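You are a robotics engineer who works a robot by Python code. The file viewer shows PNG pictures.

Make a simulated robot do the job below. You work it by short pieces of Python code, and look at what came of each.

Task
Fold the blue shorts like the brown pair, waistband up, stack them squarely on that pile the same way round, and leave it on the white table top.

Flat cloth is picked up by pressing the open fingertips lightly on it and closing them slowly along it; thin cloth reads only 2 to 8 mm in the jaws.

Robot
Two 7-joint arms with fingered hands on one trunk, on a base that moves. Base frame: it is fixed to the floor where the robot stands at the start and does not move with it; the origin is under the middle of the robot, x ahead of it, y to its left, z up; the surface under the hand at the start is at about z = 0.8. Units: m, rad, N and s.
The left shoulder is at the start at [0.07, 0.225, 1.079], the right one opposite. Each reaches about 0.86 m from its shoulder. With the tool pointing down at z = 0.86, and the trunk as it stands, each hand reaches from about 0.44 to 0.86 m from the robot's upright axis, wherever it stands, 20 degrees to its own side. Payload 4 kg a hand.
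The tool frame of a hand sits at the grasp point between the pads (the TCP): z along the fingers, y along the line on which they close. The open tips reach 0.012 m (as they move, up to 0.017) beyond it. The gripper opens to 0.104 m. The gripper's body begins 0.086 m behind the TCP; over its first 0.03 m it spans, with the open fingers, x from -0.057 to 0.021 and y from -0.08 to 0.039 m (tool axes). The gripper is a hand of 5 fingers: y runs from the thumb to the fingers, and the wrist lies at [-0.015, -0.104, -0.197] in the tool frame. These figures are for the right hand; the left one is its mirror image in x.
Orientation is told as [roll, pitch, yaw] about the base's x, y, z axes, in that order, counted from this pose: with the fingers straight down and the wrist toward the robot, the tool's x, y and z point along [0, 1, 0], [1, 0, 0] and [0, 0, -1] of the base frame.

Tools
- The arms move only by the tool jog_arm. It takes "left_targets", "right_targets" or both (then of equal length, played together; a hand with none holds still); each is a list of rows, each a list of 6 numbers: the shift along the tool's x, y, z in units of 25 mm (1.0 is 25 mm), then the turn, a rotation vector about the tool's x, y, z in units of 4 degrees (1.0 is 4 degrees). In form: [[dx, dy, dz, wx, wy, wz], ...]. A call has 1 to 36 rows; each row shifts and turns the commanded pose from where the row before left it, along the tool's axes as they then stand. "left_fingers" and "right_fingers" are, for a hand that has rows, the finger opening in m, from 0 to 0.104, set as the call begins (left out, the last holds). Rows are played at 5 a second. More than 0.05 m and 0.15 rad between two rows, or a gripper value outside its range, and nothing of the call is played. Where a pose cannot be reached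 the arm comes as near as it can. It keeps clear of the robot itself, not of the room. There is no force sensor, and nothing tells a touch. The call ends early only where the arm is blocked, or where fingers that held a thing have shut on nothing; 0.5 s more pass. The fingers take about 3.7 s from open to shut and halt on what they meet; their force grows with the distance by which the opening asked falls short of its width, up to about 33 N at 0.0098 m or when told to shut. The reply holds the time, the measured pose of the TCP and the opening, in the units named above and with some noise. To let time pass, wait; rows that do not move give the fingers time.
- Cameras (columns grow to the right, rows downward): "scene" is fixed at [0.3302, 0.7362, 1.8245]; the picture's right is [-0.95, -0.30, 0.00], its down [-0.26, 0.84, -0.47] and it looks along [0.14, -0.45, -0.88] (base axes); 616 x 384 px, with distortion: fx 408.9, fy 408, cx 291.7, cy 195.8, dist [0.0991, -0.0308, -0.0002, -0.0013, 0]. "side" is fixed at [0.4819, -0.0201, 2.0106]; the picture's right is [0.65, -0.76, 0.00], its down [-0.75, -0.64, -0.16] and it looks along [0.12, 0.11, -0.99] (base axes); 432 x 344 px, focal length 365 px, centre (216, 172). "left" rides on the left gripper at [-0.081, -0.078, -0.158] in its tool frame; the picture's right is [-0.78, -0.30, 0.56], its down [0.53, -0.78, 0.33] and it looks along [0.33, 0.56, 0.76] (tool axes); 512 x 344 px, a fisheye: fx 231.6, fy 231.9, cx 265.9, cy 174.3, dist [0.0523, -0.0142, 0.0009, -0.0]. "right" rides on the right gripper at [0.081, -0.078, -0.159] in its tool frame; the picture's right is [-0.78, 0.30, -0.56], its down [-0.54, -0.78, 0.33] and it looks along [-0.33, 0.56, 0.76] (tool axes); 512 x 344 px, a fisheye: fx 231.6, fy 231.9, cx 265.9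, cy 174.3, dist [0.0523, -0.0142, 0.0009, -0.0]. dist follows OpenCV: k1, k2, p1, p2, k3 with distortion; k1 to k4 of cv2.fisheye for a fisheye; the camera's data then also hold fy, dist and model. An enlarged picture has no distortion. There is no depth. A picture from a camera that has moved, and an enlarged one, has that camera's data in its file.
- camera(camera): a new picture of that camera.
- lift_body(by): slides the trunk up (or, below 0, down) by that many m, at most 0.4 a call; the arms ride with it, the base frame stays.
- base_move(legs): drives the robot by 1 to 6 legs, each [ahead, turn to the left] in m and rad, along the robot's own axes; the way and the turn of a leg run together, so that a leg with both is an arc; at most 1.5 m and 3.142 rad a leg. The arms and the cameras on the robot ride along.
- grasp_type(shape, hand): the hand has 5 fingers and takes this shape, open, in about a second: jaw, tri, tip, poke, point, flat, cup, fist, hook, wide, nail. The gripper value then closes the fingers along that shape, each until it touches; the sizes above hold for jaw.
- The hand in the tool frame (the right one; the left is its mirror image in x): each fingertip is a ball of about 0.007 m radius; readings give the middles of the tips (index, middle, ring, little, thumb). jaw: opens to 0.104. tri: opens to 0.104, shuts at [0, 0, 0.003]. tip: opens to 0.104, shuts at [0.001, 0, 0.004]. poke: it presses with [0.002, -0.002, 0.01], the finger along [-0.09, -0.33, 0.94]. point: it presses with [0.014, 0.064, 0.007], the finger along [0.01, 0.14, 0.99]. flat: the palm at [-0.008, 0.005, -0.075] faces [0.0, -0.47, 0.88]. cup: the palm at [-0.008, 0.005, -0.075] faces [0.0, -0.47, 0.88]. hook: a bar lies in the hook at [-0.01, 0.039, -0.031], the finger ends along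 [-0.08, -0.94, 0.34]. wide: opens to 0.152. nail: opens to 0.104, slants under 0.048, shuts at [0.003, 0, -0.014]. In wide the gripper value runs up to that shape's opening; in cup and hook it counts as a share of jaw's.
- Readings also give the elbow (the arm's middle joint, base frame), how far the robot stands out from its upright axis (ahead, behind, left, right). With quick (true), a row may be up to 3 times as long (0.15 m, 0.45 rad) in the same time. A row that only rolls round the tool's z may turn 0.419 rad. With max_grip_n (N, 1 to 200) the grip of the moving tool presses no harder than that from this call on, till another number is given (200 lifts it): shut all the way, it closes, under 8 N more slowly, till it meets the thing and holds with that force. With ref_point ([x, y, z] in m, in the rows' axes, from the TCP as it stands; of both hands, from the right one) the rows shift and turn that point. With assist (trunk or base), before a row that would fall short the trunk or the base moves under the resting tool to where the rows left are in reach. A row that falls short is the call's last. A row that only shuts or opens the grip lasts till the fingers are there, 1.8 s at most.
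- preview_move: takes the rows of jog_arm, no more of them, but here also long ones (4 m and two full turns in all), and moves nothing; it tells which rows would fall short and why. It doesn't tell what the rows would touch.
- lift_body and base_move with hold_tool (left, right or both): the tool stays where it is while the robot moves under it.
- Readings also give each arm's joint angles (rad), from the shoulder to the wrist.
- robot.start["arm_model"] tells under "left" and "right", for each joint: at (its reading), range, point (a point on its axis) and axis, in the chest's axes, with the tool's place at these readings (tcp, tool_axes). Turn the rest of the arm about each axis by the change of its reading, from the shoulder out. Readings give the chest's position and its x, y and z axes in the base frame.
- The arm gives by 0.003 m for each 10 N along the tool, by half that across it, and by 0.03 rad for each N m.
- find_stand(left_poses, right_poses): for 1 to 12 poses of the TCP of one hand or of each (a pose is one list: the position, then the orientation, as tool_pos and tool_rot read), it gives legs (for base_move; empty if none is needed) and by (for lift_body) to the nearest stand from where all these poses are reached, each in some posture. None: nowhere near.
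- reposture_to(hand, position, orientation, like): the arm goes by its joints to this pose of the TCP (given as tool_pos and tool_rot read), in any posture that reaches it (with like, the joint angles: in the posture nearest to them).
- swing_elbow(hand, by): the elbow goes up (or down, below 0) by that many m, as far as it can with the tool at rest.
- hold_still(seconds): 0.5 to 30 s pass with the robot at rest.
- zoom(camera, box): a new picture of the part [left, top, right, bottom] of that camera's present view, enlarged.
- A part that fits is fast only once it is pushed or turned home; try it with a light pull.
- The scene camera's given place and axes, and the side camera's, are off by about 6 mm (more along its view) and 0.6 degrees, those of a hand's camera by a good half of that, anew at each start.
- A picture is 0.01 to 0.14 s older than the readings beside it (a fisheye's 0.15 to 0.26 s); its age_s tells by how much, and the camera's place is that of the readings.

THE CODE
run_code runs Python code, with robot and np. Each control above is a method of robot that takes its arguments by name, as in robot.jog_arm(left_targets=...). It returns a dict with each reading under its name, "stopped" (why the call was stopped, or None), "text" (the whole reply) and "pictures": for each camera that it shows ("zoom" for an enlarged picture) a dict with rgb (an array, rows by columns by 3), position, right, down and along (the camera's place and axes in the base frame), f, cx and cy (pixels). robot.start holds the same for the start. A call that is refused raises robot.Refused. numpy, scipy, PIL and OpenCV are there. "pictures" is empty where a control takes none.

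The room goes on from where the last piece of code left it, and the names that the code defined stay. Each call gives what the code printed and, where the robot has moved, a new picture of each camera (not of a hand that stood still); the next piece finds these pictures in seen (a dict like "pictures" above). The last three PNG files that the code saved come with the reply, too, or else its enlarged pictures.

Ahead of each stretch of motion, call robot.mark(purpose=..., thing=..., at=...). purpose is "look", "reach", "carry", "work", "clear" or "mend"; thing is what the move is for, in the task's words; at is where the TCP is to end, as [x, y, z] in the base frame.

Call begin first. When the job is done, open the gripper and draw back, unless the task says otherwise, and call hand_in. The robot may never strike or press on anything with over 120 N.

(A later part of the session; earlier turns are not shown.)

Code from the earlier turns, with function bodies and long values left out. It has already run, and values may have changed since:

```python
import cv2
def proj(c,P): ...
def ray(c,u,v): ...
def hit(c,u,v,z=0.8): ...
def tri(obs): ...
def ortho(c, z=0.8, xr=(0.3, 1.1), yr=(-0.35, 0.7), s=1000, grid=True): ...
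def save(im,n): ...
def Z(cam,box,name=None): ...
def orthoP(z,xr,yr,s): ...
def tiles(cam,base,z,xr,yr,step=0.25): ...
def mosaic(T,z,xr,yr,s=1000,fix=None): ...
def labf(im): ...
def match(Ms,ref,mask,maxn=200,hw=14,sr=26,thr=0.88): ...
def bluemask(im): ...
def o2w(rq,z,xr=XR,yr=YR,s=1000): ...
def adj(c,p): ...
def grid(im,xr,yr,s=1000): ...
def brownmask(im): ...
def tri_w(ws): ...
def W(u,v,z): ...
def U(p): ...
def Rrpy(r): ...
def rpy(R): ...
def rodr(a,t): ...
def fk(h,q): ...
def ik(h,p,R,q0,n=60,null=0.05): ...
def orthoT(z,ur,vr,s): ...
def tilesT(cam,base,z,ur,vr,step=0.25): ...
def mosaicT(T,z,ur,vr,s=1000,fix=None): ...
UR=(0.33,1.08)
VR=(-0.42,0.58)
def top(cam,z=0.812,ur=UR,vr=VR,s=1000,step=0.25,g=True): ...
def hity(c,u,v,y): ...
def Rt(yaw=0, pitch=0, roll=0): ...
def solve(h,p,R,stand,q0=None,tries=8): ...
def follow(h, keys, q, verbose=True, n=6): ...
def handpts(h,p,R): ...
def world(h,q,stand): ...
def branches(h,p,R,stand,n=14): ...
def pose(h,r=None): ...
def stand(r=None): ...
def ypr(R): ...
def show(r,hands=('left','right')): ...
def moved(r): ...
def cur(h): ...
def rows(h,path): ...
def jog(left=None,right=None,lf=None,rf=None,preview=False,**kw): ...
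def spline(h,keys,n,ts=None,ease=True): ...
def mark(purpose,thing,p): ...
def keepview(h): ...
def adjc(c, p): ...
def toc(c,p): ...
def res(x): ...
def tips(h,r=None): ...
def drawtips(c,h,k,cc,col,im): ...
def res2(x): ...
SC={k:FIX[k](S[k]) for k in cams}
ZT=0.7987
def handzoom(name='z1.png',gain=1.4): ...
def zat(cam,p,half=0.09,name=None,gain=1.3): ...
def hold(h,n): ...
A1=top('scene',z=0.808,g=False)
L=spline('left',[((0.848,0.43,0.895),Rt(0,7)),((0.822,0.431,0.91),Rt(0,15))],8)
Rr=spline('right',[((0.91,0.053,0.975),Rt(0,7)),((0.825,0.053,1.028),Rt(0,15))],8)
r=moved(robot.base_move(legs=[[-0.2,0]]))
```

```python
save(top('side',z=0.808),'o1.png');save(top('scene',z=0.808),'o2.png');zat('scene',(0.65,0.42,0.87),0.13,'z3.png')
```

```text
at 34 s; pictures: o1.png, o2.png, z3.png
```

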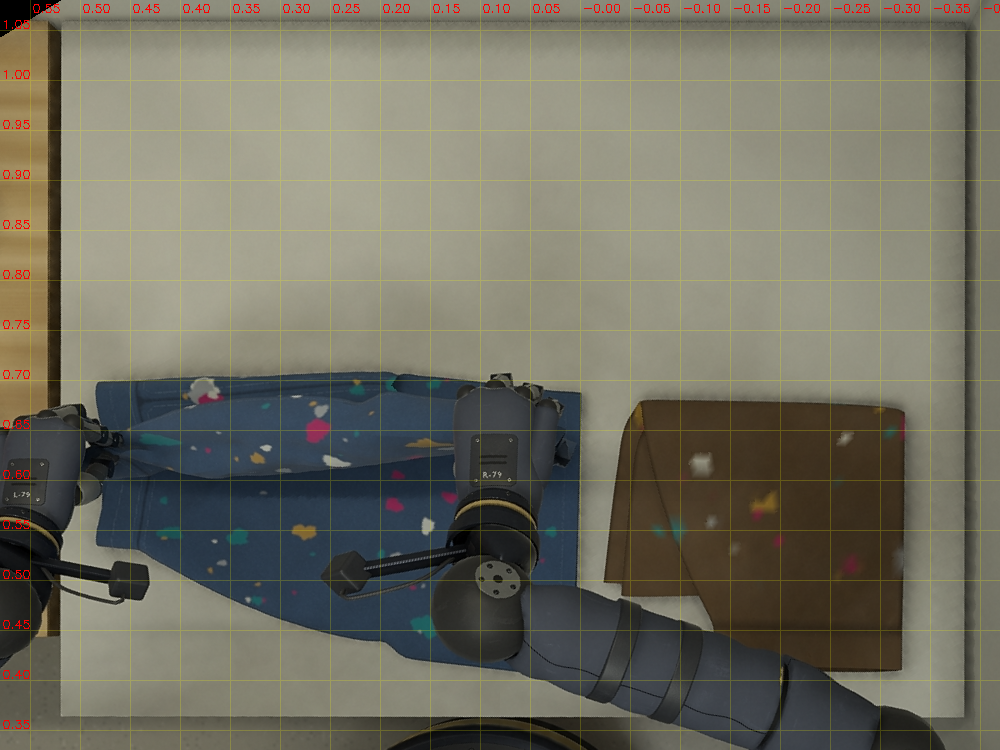

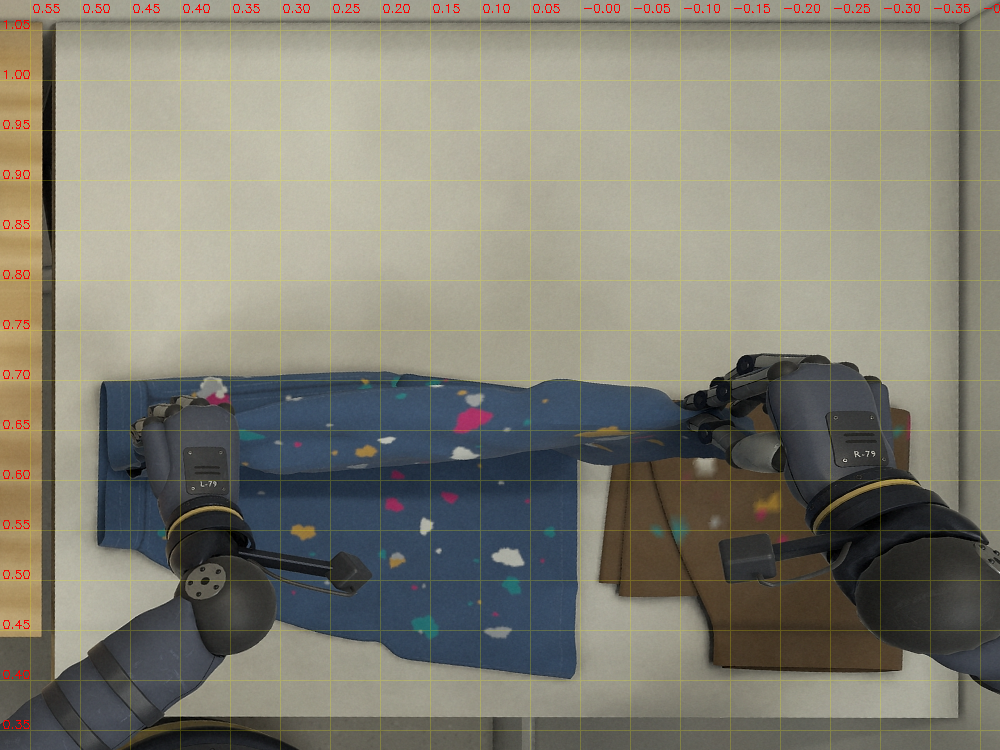

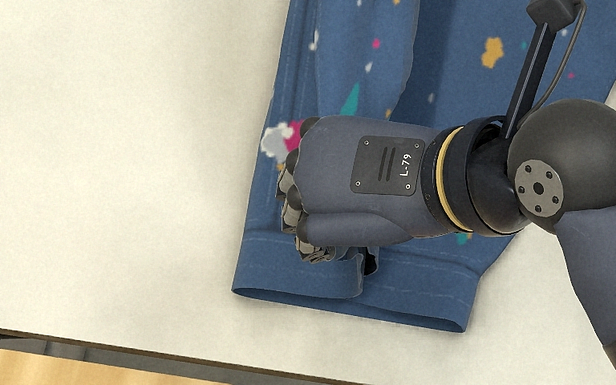

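```python
mark('mend','blue shorts',(0.728,0.058,1.06))
L=spline('left',[((0.68,0.433,0.94),Rt(0,15)),((0.74,0.434,0.952),Rt(0,15))],9);Rr=spline('right',[((0.675,0.056,1.05),Rt(0,15)),((0.728,0.058,1.058),Rt(0,15))],9)
r=jog(L,Rr)
save(top('side',z=0.808),'o1.png');save(top('scene',z=0.808),'o2.png');handzoom('z3.png')
```

```text
t 36.8 stopped None stand [0.034 0.195 1.622 1.18 ]
  left [0.7395 0.4331 0.9527] ypr [ 0.1 14.9  0.1] open 0.0 q [ 1.    0.62 -0.87  1.5   0.53 -1.11  0.67] elb [0.33 0.61 1.04]
  right [0.7275 0.0583 1.0587] ypr [ 0.2 15.1  0.1] open 0.0 q [ 1.44  0.62 -1.25  1.61  0.72 -1.29  1.  ] elb [ 0.39 -0.2   1.15]
at 39 s; pictures: scene, right, left, side, o1.png, o2.png, z3.png
```

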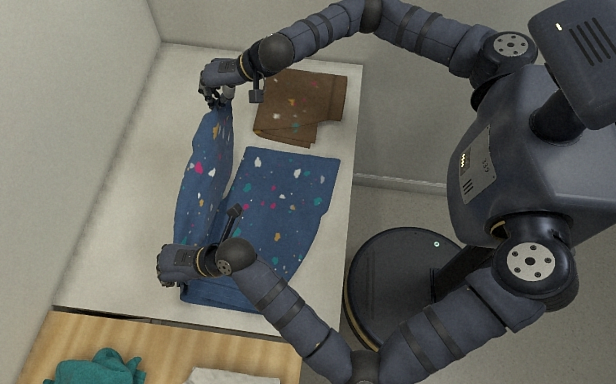

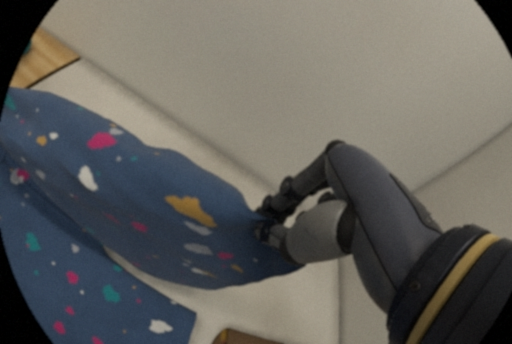

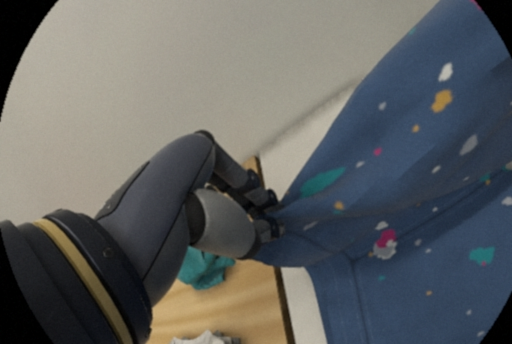

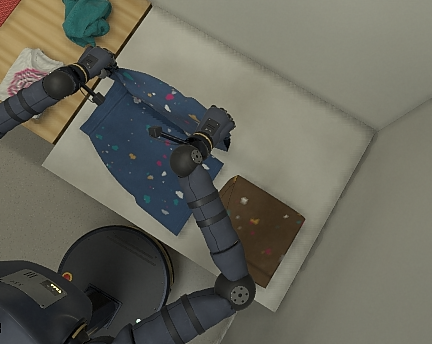

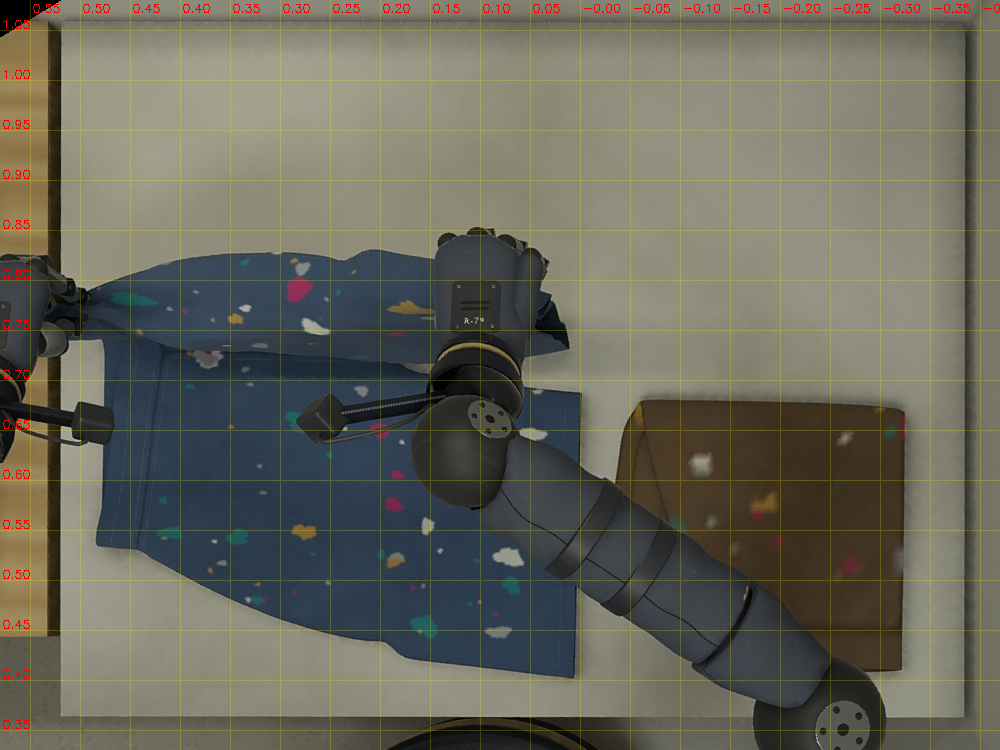

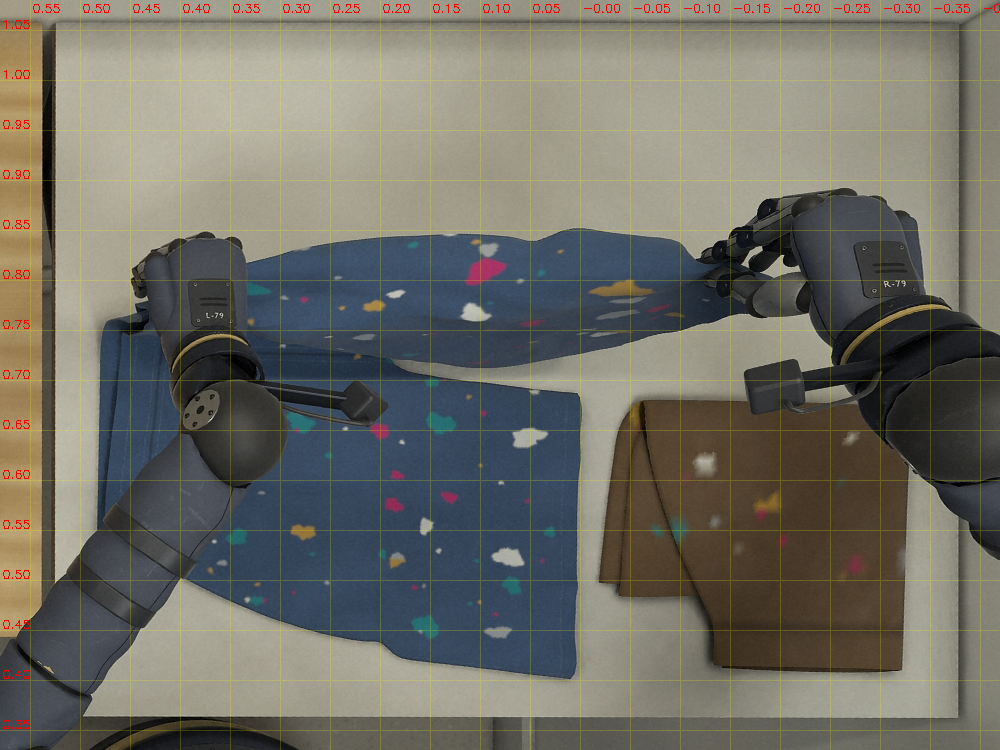

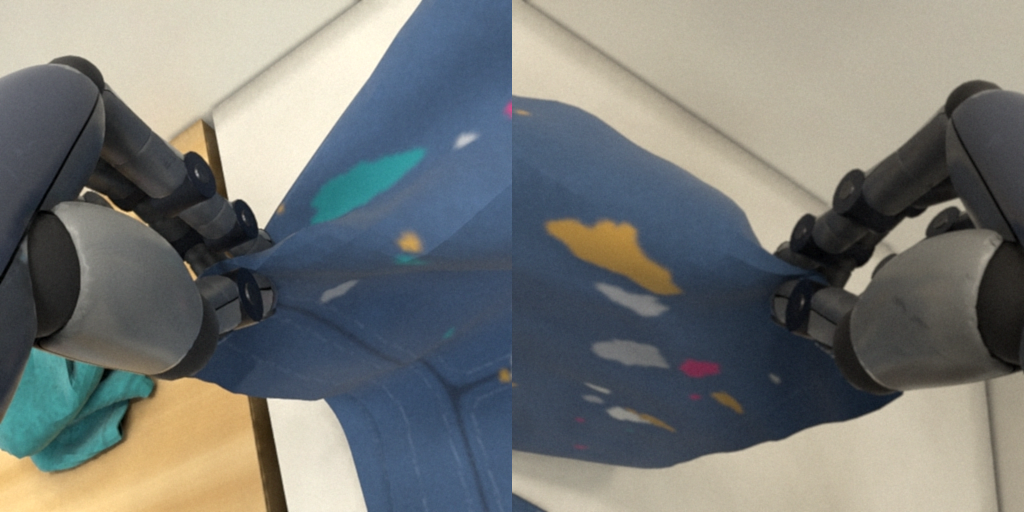

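```python
mark('work','blue shorts',(0.48,0.06,0.836))
L=spline('left',[((0.708,0.435,0.938),Rt(0,19)),((0.617,0.436,0.852),Rt(0,36))],18,ts=[0.2,1]);Rr=spline('right',[((0.685,0.059,1.033),Rt(0,19)),((0.515,0.06,0.866),Rt(0,36))],18,ts=[0.2,1])
t=jog(L,Rr,preview=True)
if t.startswith('every row'):
    r=jog(L,Rr)
    save(top('side',z=0.812),'o1.png');save(top('scene',z=0.812),'o2.png');handzoom('z3.png')
```

```text
every row is in reach
left fingertips at the last pose, as now bent (base frame): [[0.546, 0.523, 0.852], [0.543, 0.54, 0.851], [0.535, 0.556, 0.853], [0.526, 0.569, 0.863], [0.532, 0.527, 0.844]]
right fingertips at the last pose, as now bent (base frame): [[0.503, 0.148, 0.865], [0.504, 0.133, 0.866], [0.502, 0.113, 0.867], [0.499, 0.099, 0.877], [0.492, 0.141, 0.859]]
t 42.8 stopped None stand [0.034 0.195 1.622 1.179]
  left [0.6158 0.4349 0.8527] ypr [-0.3 36.   0.2] open 0.0 q [ 0.34  0.82 -0.78  1.95 -0.34 -0.82  1.26] elb [0.18 0.66 0.96]
  right [0.5135 0.0603 0.8665] ypr [ 0.2 36.   0.1] open 0.0 q [ 0.81  0.86 -1.62  2.28 -0.5  -1.48  1.68] elb [ 0.28 -0.26  1.02]
at 43 s; pictures: scene, right, left, side, o1.png, o2.png, z3.png
```

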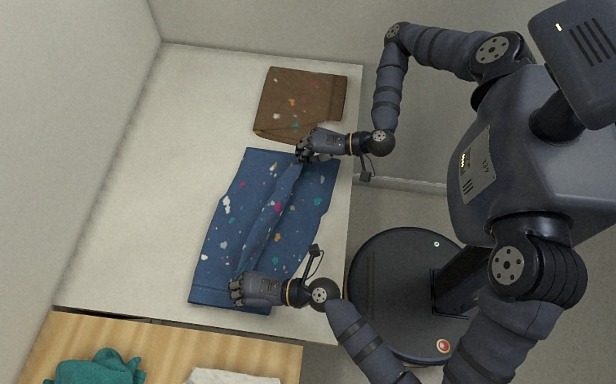

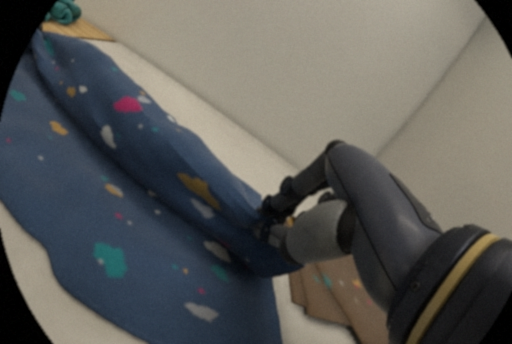

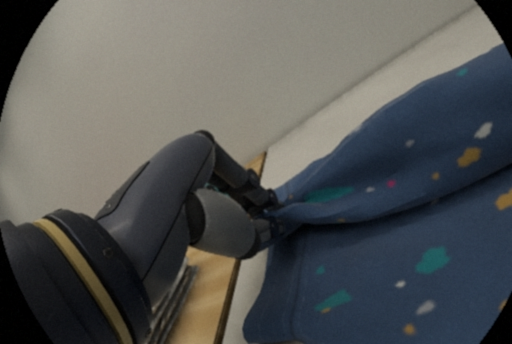

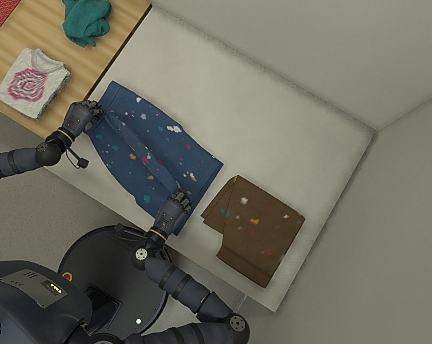

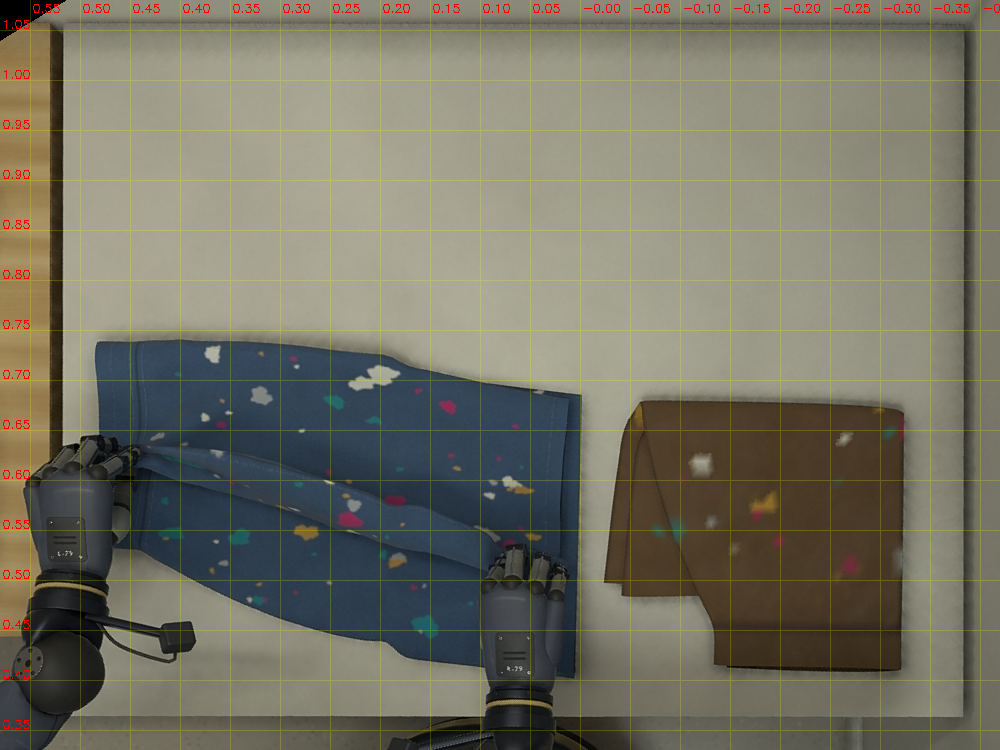

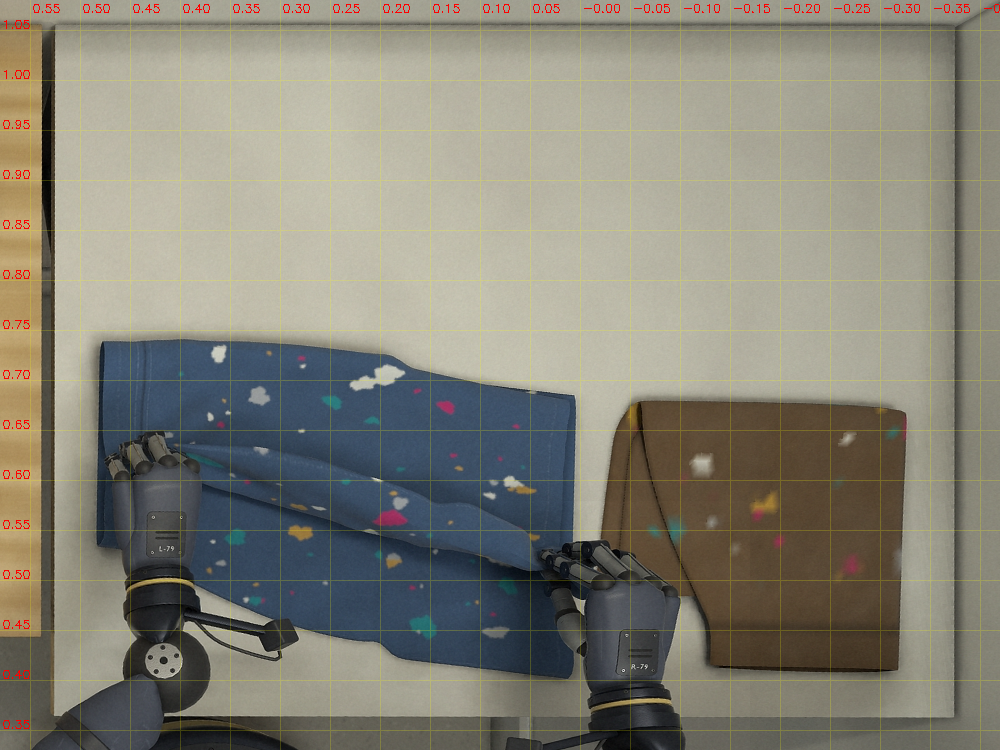

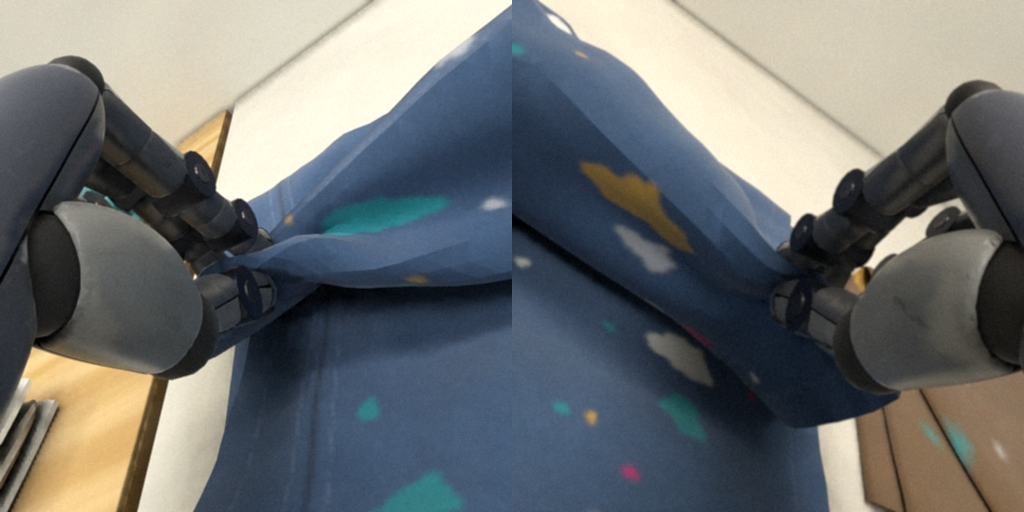

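```python
L=spline('left',[((0.574,0.436,0.834),Rt(0,43))],6);Rr=spline('right',[((0.474,0.055,0.834),Rt(0,43))],6)
t=jog(L,Rr,preview=True)
if t.startswith('every row'):
    r=jog(L,Rr)
    save(top('side',z=0.815),'o1.png');save(top('scene',z=0.815),'o2.png');handzoom('z3.png')
```

```text
every row is in reach
left fingertips at the last pose, as now bent (base frame): [[0.504, 0.515, 0.834], [0.501, 0.533, 0.834], [0.492, 0.549, 0.835], [0.482, 0.562, 0.844], [0.491, 0.521, 0.826]]
right fingertips at the last pose, as now bent (base frame): [[0.464, 0.136, 0.834], [0.464, 0.121, 0.834], [0.463, 0.102, 0.835], [0.458, 0.087, 0.845], [0.454, 0.13, 0.826]]
t 44.5 stopped None stand [0.034 0.195 1.622 1.18 ]
  left [0.5726 0.4352 0.8352] ypr [-0.3 43.1  0.3] open 0.0 q [ 0.11  0.81 -0.71  2.   -0.73 -0.76  1.49] elb [0.13 0.65 0.95]
  right [0.4732 0.0554 0.8346] ypr [-0.3 42.8  0.3] open 0.0 q [ 0.65  0.85 -1.72  2.23 -0.84 -1.54  1.79] elb [ 0.26 -0.26  0.99]
at 45 s; pictures: scene, right, left, side, o1.png, o2.png, z3.png
```

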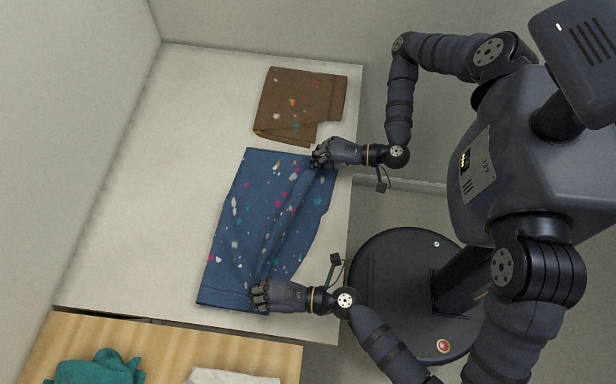

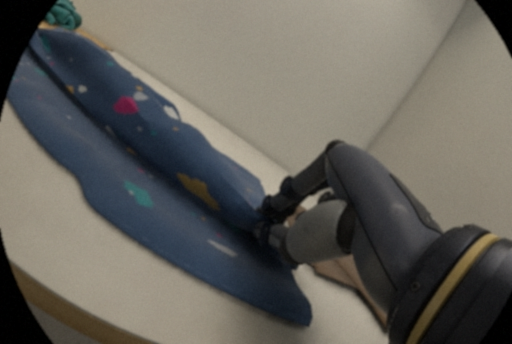

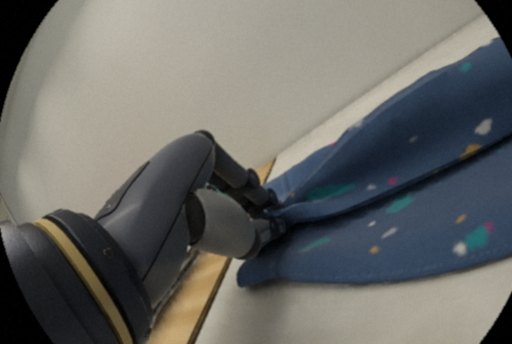

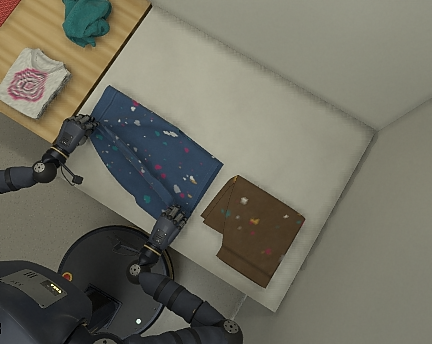

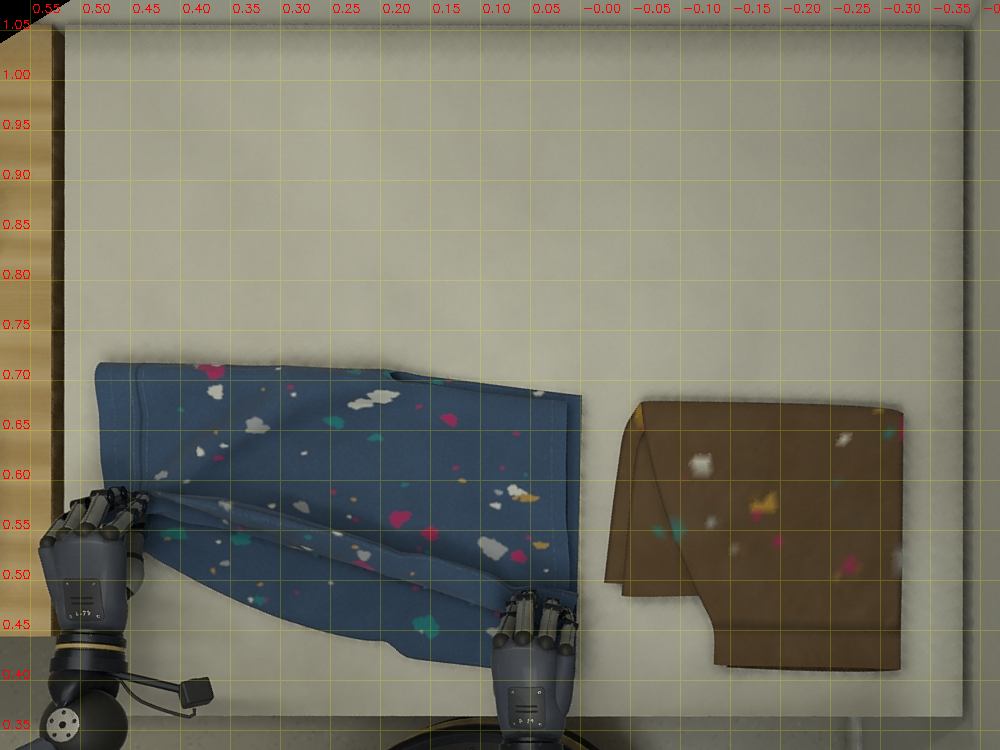

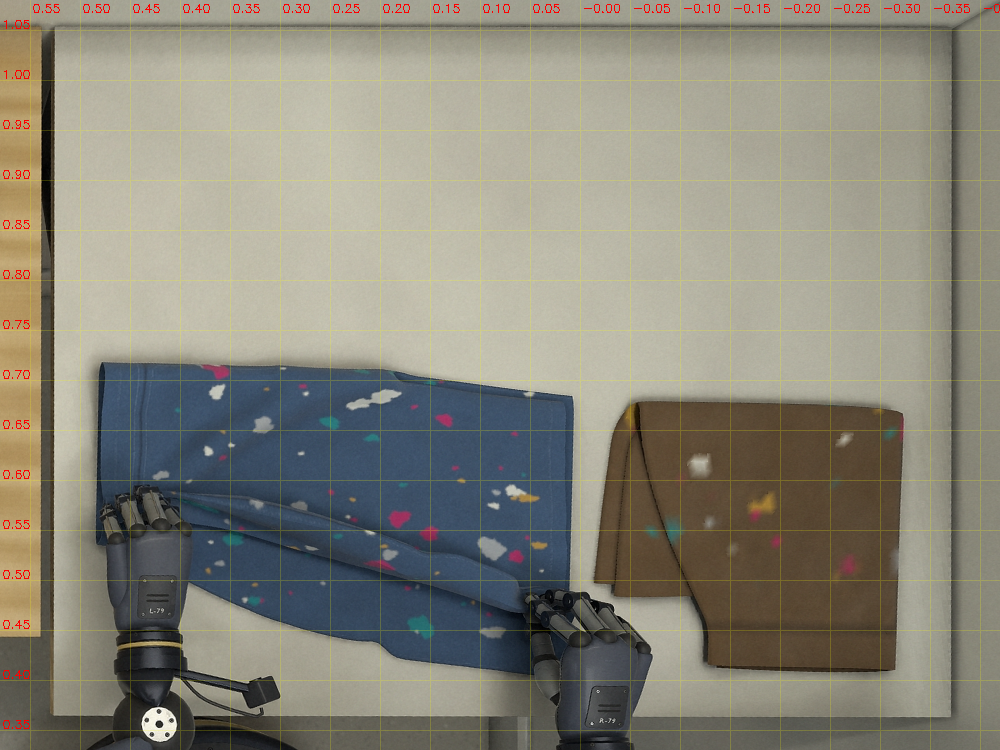

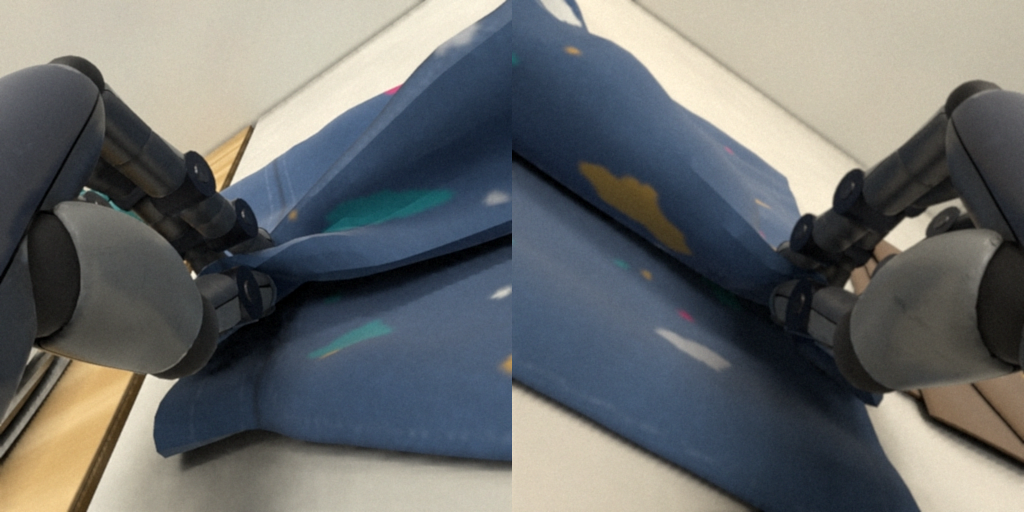

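```python
mark('clear','blue shorts',(0.41,0.055,0.87))
L=spline('left',[((0.575,0.436,0.838),Rt(0,30))],6);Rr=spline('right',[((0.468,0.055,0.838),Rt(0,30))],6)
r=jog(L,Rr,lf=0.035,rf=0.035)
save(top('side',z=0.815),'o1.png');zat('scene',(0.56,0.25,0.83),0.25,'z2.png');handzoom('z3.png')
```

```text
t 46.2 stopped None stand [0.034 0.195 1.622 1.18 ]
  left [0.5742 0.4363 0.8388] ypr [ 0.1 30.  -0. ] open 0.0348 q [ 0.28  0.88 -0.78  2.06 -0.24 -0.9   1.23] elb [0.16 0.67 0.97]
  right [0.4667 0.0548 0.8388] ypr [-0.3 30.1  0.2] open 0.0347 q [ 0.73  0.88 -1.66  2.34 -0.5  -1.52  1.69] elb [ 0.27 -0.27  1.01]
at 46 s; pictures: scene, right, left, side, o1.png, z2.png, z3.png
```

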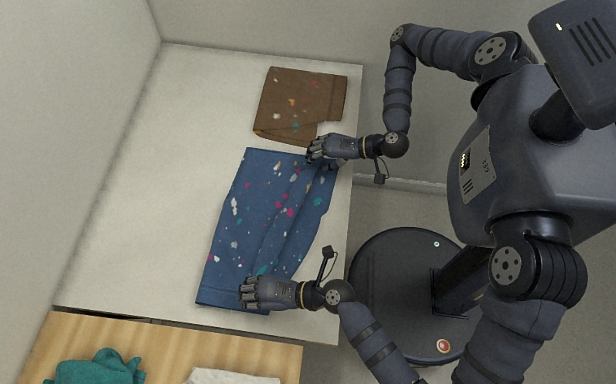

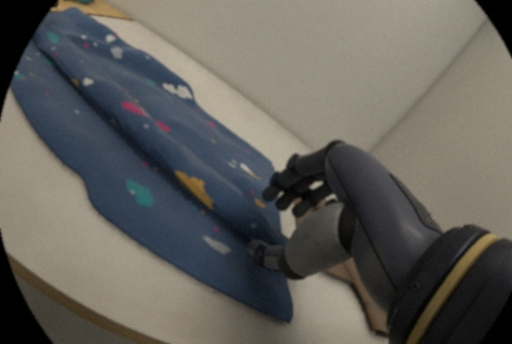

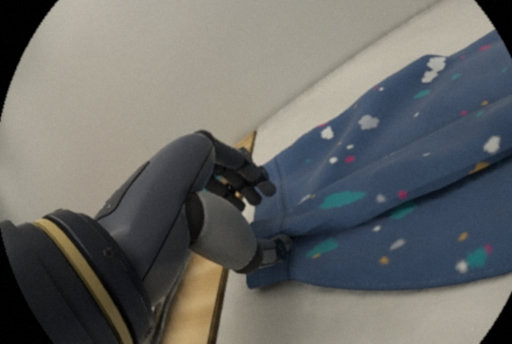

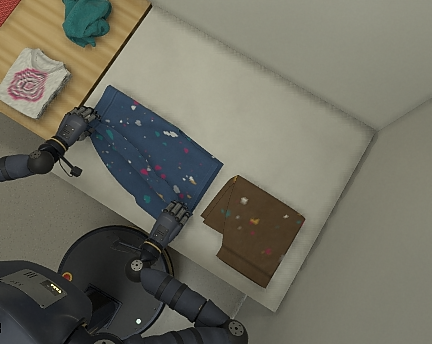

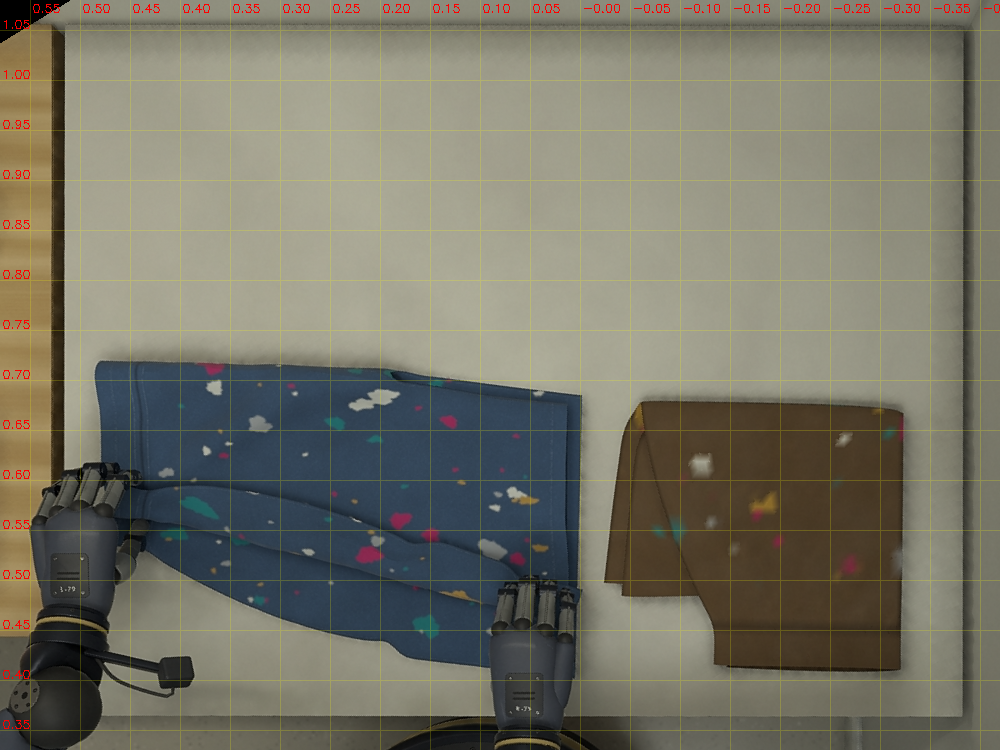

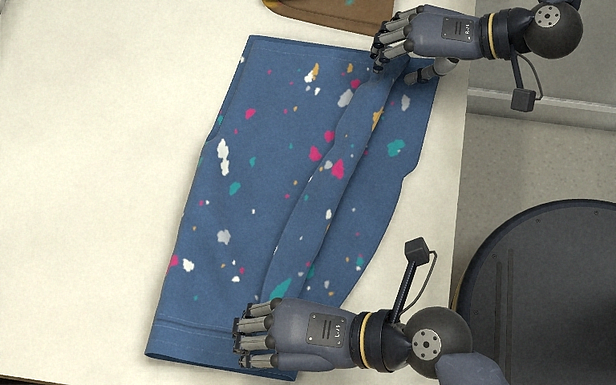

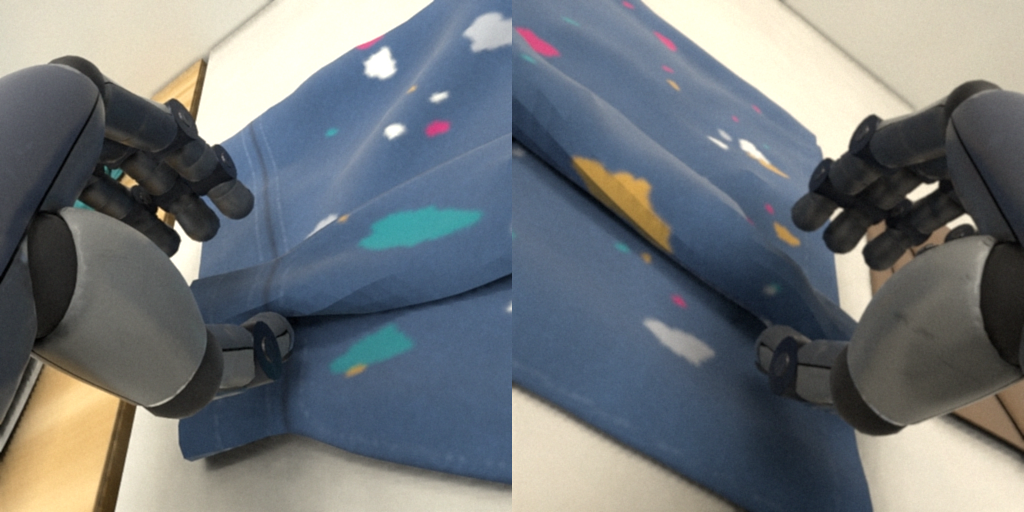

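```python
def heights(z=0.818,ur=(0.36,0.76),vr=(-0.02,0.52),s=2000,maxn=70,name='o1.png',thr=0.85,mask=None):
    Ms={k:top(k,z=z,ur=ur,vr=vr,s=s,step=0.135,g=False) for k in('side','scene')}
    m=bluemask(Ms['side']) if mask is None else mask
    im=grid(Ms['side'],ur,vr,s);out=[]
    for o in match(Ms,'side',cv2.erode(m,np.ones((21,21),np.uint8)).astype(np.float32),maxn=maxn,hw=16,sr=36,thr=thr):
        p,e=tri_w([(SC[k]['position'],W(*o2w(rq,z,ur,vr,s))) for k,rq in o.items()])
        if e<0.0007:
            out.append(U(p));r_,q_=o['side'];cv2.putText(im,'%d'%round((p[2]-ZT)*1000),(int(q_)+4,int(r_)-4),0,0.5,(255,255,255),1,cv2.LINE_AA);cv2.circle(im,(int(q_),int(r_)),2,(255,0,0),-1)
    save(im,name);return np.array(out),Ms
Hh,Ms=heights(maxn=150);save(grid(Ms['scene'],(0.36,0.76),(-0.02,0.52),2000),'o2.png')
```

```text
at 46 s; pictures: o1.png, o2.png
```

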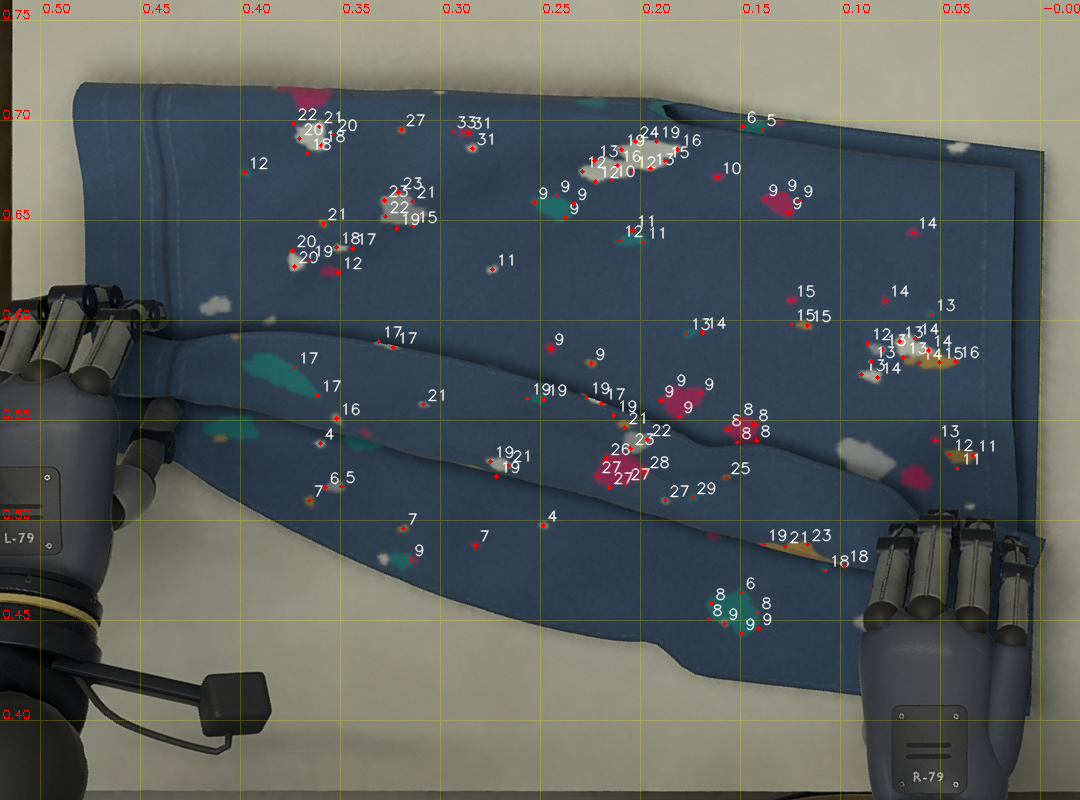

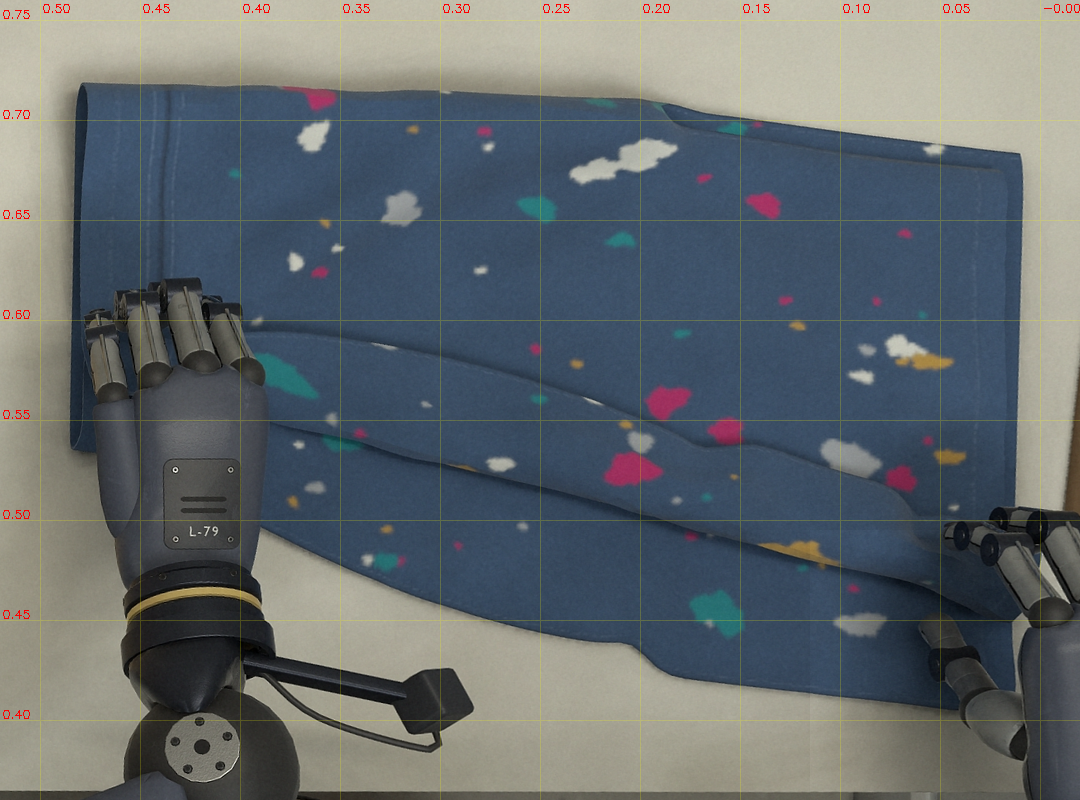

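```python
def tcp_for(h,tip,R,op,which='mid'):
    # TCP that puts the middle fingertip's centre (or the thumb's) at tip
    sx=1 if h=='right' else -1
    loc=np.array([-0.011*sx,op/2+0.007,0.0043]) if which=='mid' else np.array([0,-op/2-0.007,0.003])
    return np.array(tip)-R@loc
Rs=Rt(-14,-6);op=0.06;dv=np.array([-np.cos(np.radians(14)),np.sin(np.radians(14)),0])
zl=0.8168
sL=tcp_for('left',(0.609,0.368,zl),Rs,op);sR=tcp_for('right',(0.543,0.103,zl),Rs,op)
up=np.array([0,0,1.])
mark('mend','blue shorts',sR+0.13*dv)
L=spline('left',[(cur('left')[0]+[0,-0.015,0.02],Rt(-4,20)),(sL+0.025*up,Rs),(sL,Rs)],12,ts=[0.25,0.75,1])
Rr=spline('right',[(cur('right')[0]+[0.005,0.015,0.02],Rt(-4,20)),(sR+0.025*up,Rs),(sR,Rs)],12,ts=[0.25,0.75,1])
n=12
L2=[(sL+dv*0.13*i/n,Rs) for i in range(1,n+1)];R2=[(sR+dv*0.13*i/n,Rs) for i in range(1,n+1)]
t=jog(L+L2,Rr+R2,preview=True)
if t.startswith('every row'):
    r=jog(L,Rr,lf=op,rf=op)
    print([U(p).round(4) for p in tips('left')],[U(p).round(4) for p in tips('right')])
    handzoom('z3.png')
```

```text
every row is in reach
left fingertips at the last pose, as now bent (base frame): [[0.399, 0.455, 0.82], [0.4, 0.472, 0.82], [0.402, 0.489, 0.824], [0.407, 0.503, 0.835], [0.349, 0.465, 0.826]]
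right fingertips at the last pose, as now bent (base frame): [[0.378, 0.217, 0.82], [0.376, 0.2, 0.82], [0.376, 0.183, 0.824], [0.378, 0.168, 0.835], [0.328, 0.215, 0.826]]
t 49.1 stopped None stand [0.034 0.195 1.622 1.179]
  left [0.5702 0.3661 0.8255] ypr [-14.   -5.9   0.1] open 0.0597 q [ 0.77  0.7  -0.98  1.83  0.68 -1.28  0.66] elb [0.28 0.63 1.  ]
  right [0.5096 0.1221 0.8259] ypr [-14.1  -5.9   0.2] open 0.0582 q [ 0.88  0.53 -1.27  2.    0.45 -1.72  1.52] elb [ 0.34 -0.17  1.  ]
[array([0.6042, 0.3517, 0.8177]), array([0.6085, 0.3675, 0.8174]), array([0.6128, 0.3843, 0.822 ]), array([0.6206, 0.3967, 0.8336]), array([0.5333, 0.3755, 0.8268])] [array([0.5464, 0.1198, 0.8178]), array([0.5422, 0.1026, 0.8178]), array([0.54  , 0.0858, 0.8224]), array([0.5374, 0.071 , 0.8337]), array([0.4725, 0.1309, 0.8258])]
at 49 s; pictures: scene, right, left, side, z3.png
```

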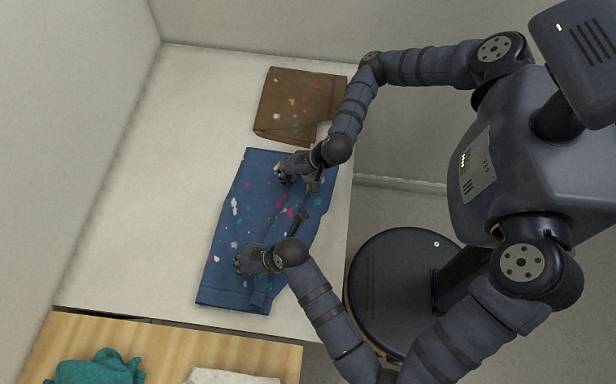

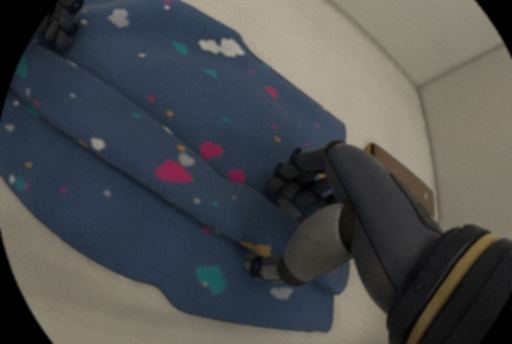

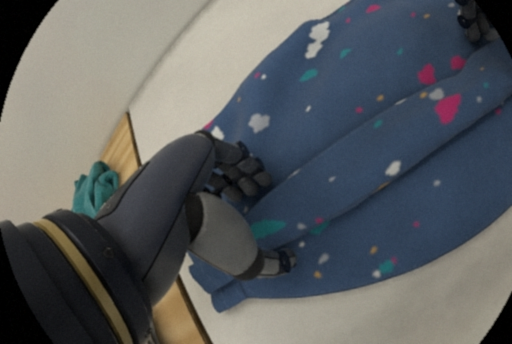

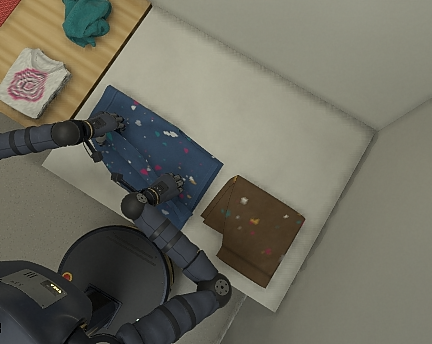

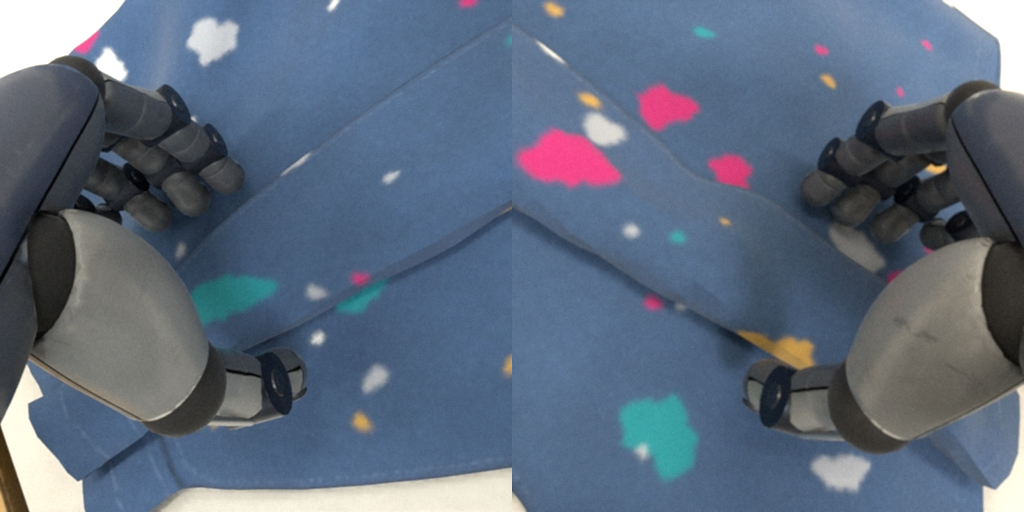

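```python
r=jog(L2[:5],R2[:5])
save(top('side',z=0.812),'o1.png');zat('scene',(0.56,0.25,0.83),0.25,'z2.png');handzoom('z3.png',1.2)
```

```text
t 50.5 stopped None stand [0.034 0.195 1.622 1.18 ]
  left [0.517  0.3792 0.8256] ypr [-14.   -5.8   0.2] open 0.0597 q [ 0.68  0.82 -0.97  2.02  0.65 -1.3   0.74] elb [0.25 0.66 1.  ]
  right [0.4566 0.1354 0.8257] ypr [-14.1  -5.8   0.2] open 0.0582 q [ 0.83  0.51 -1.33  2.13  0.39 -1.83  1.63] elb [ 0.34 -0.16  0.98]
at 52 s; pictures: scene, right, left, side, o1.png, z2.png, z3.png
```

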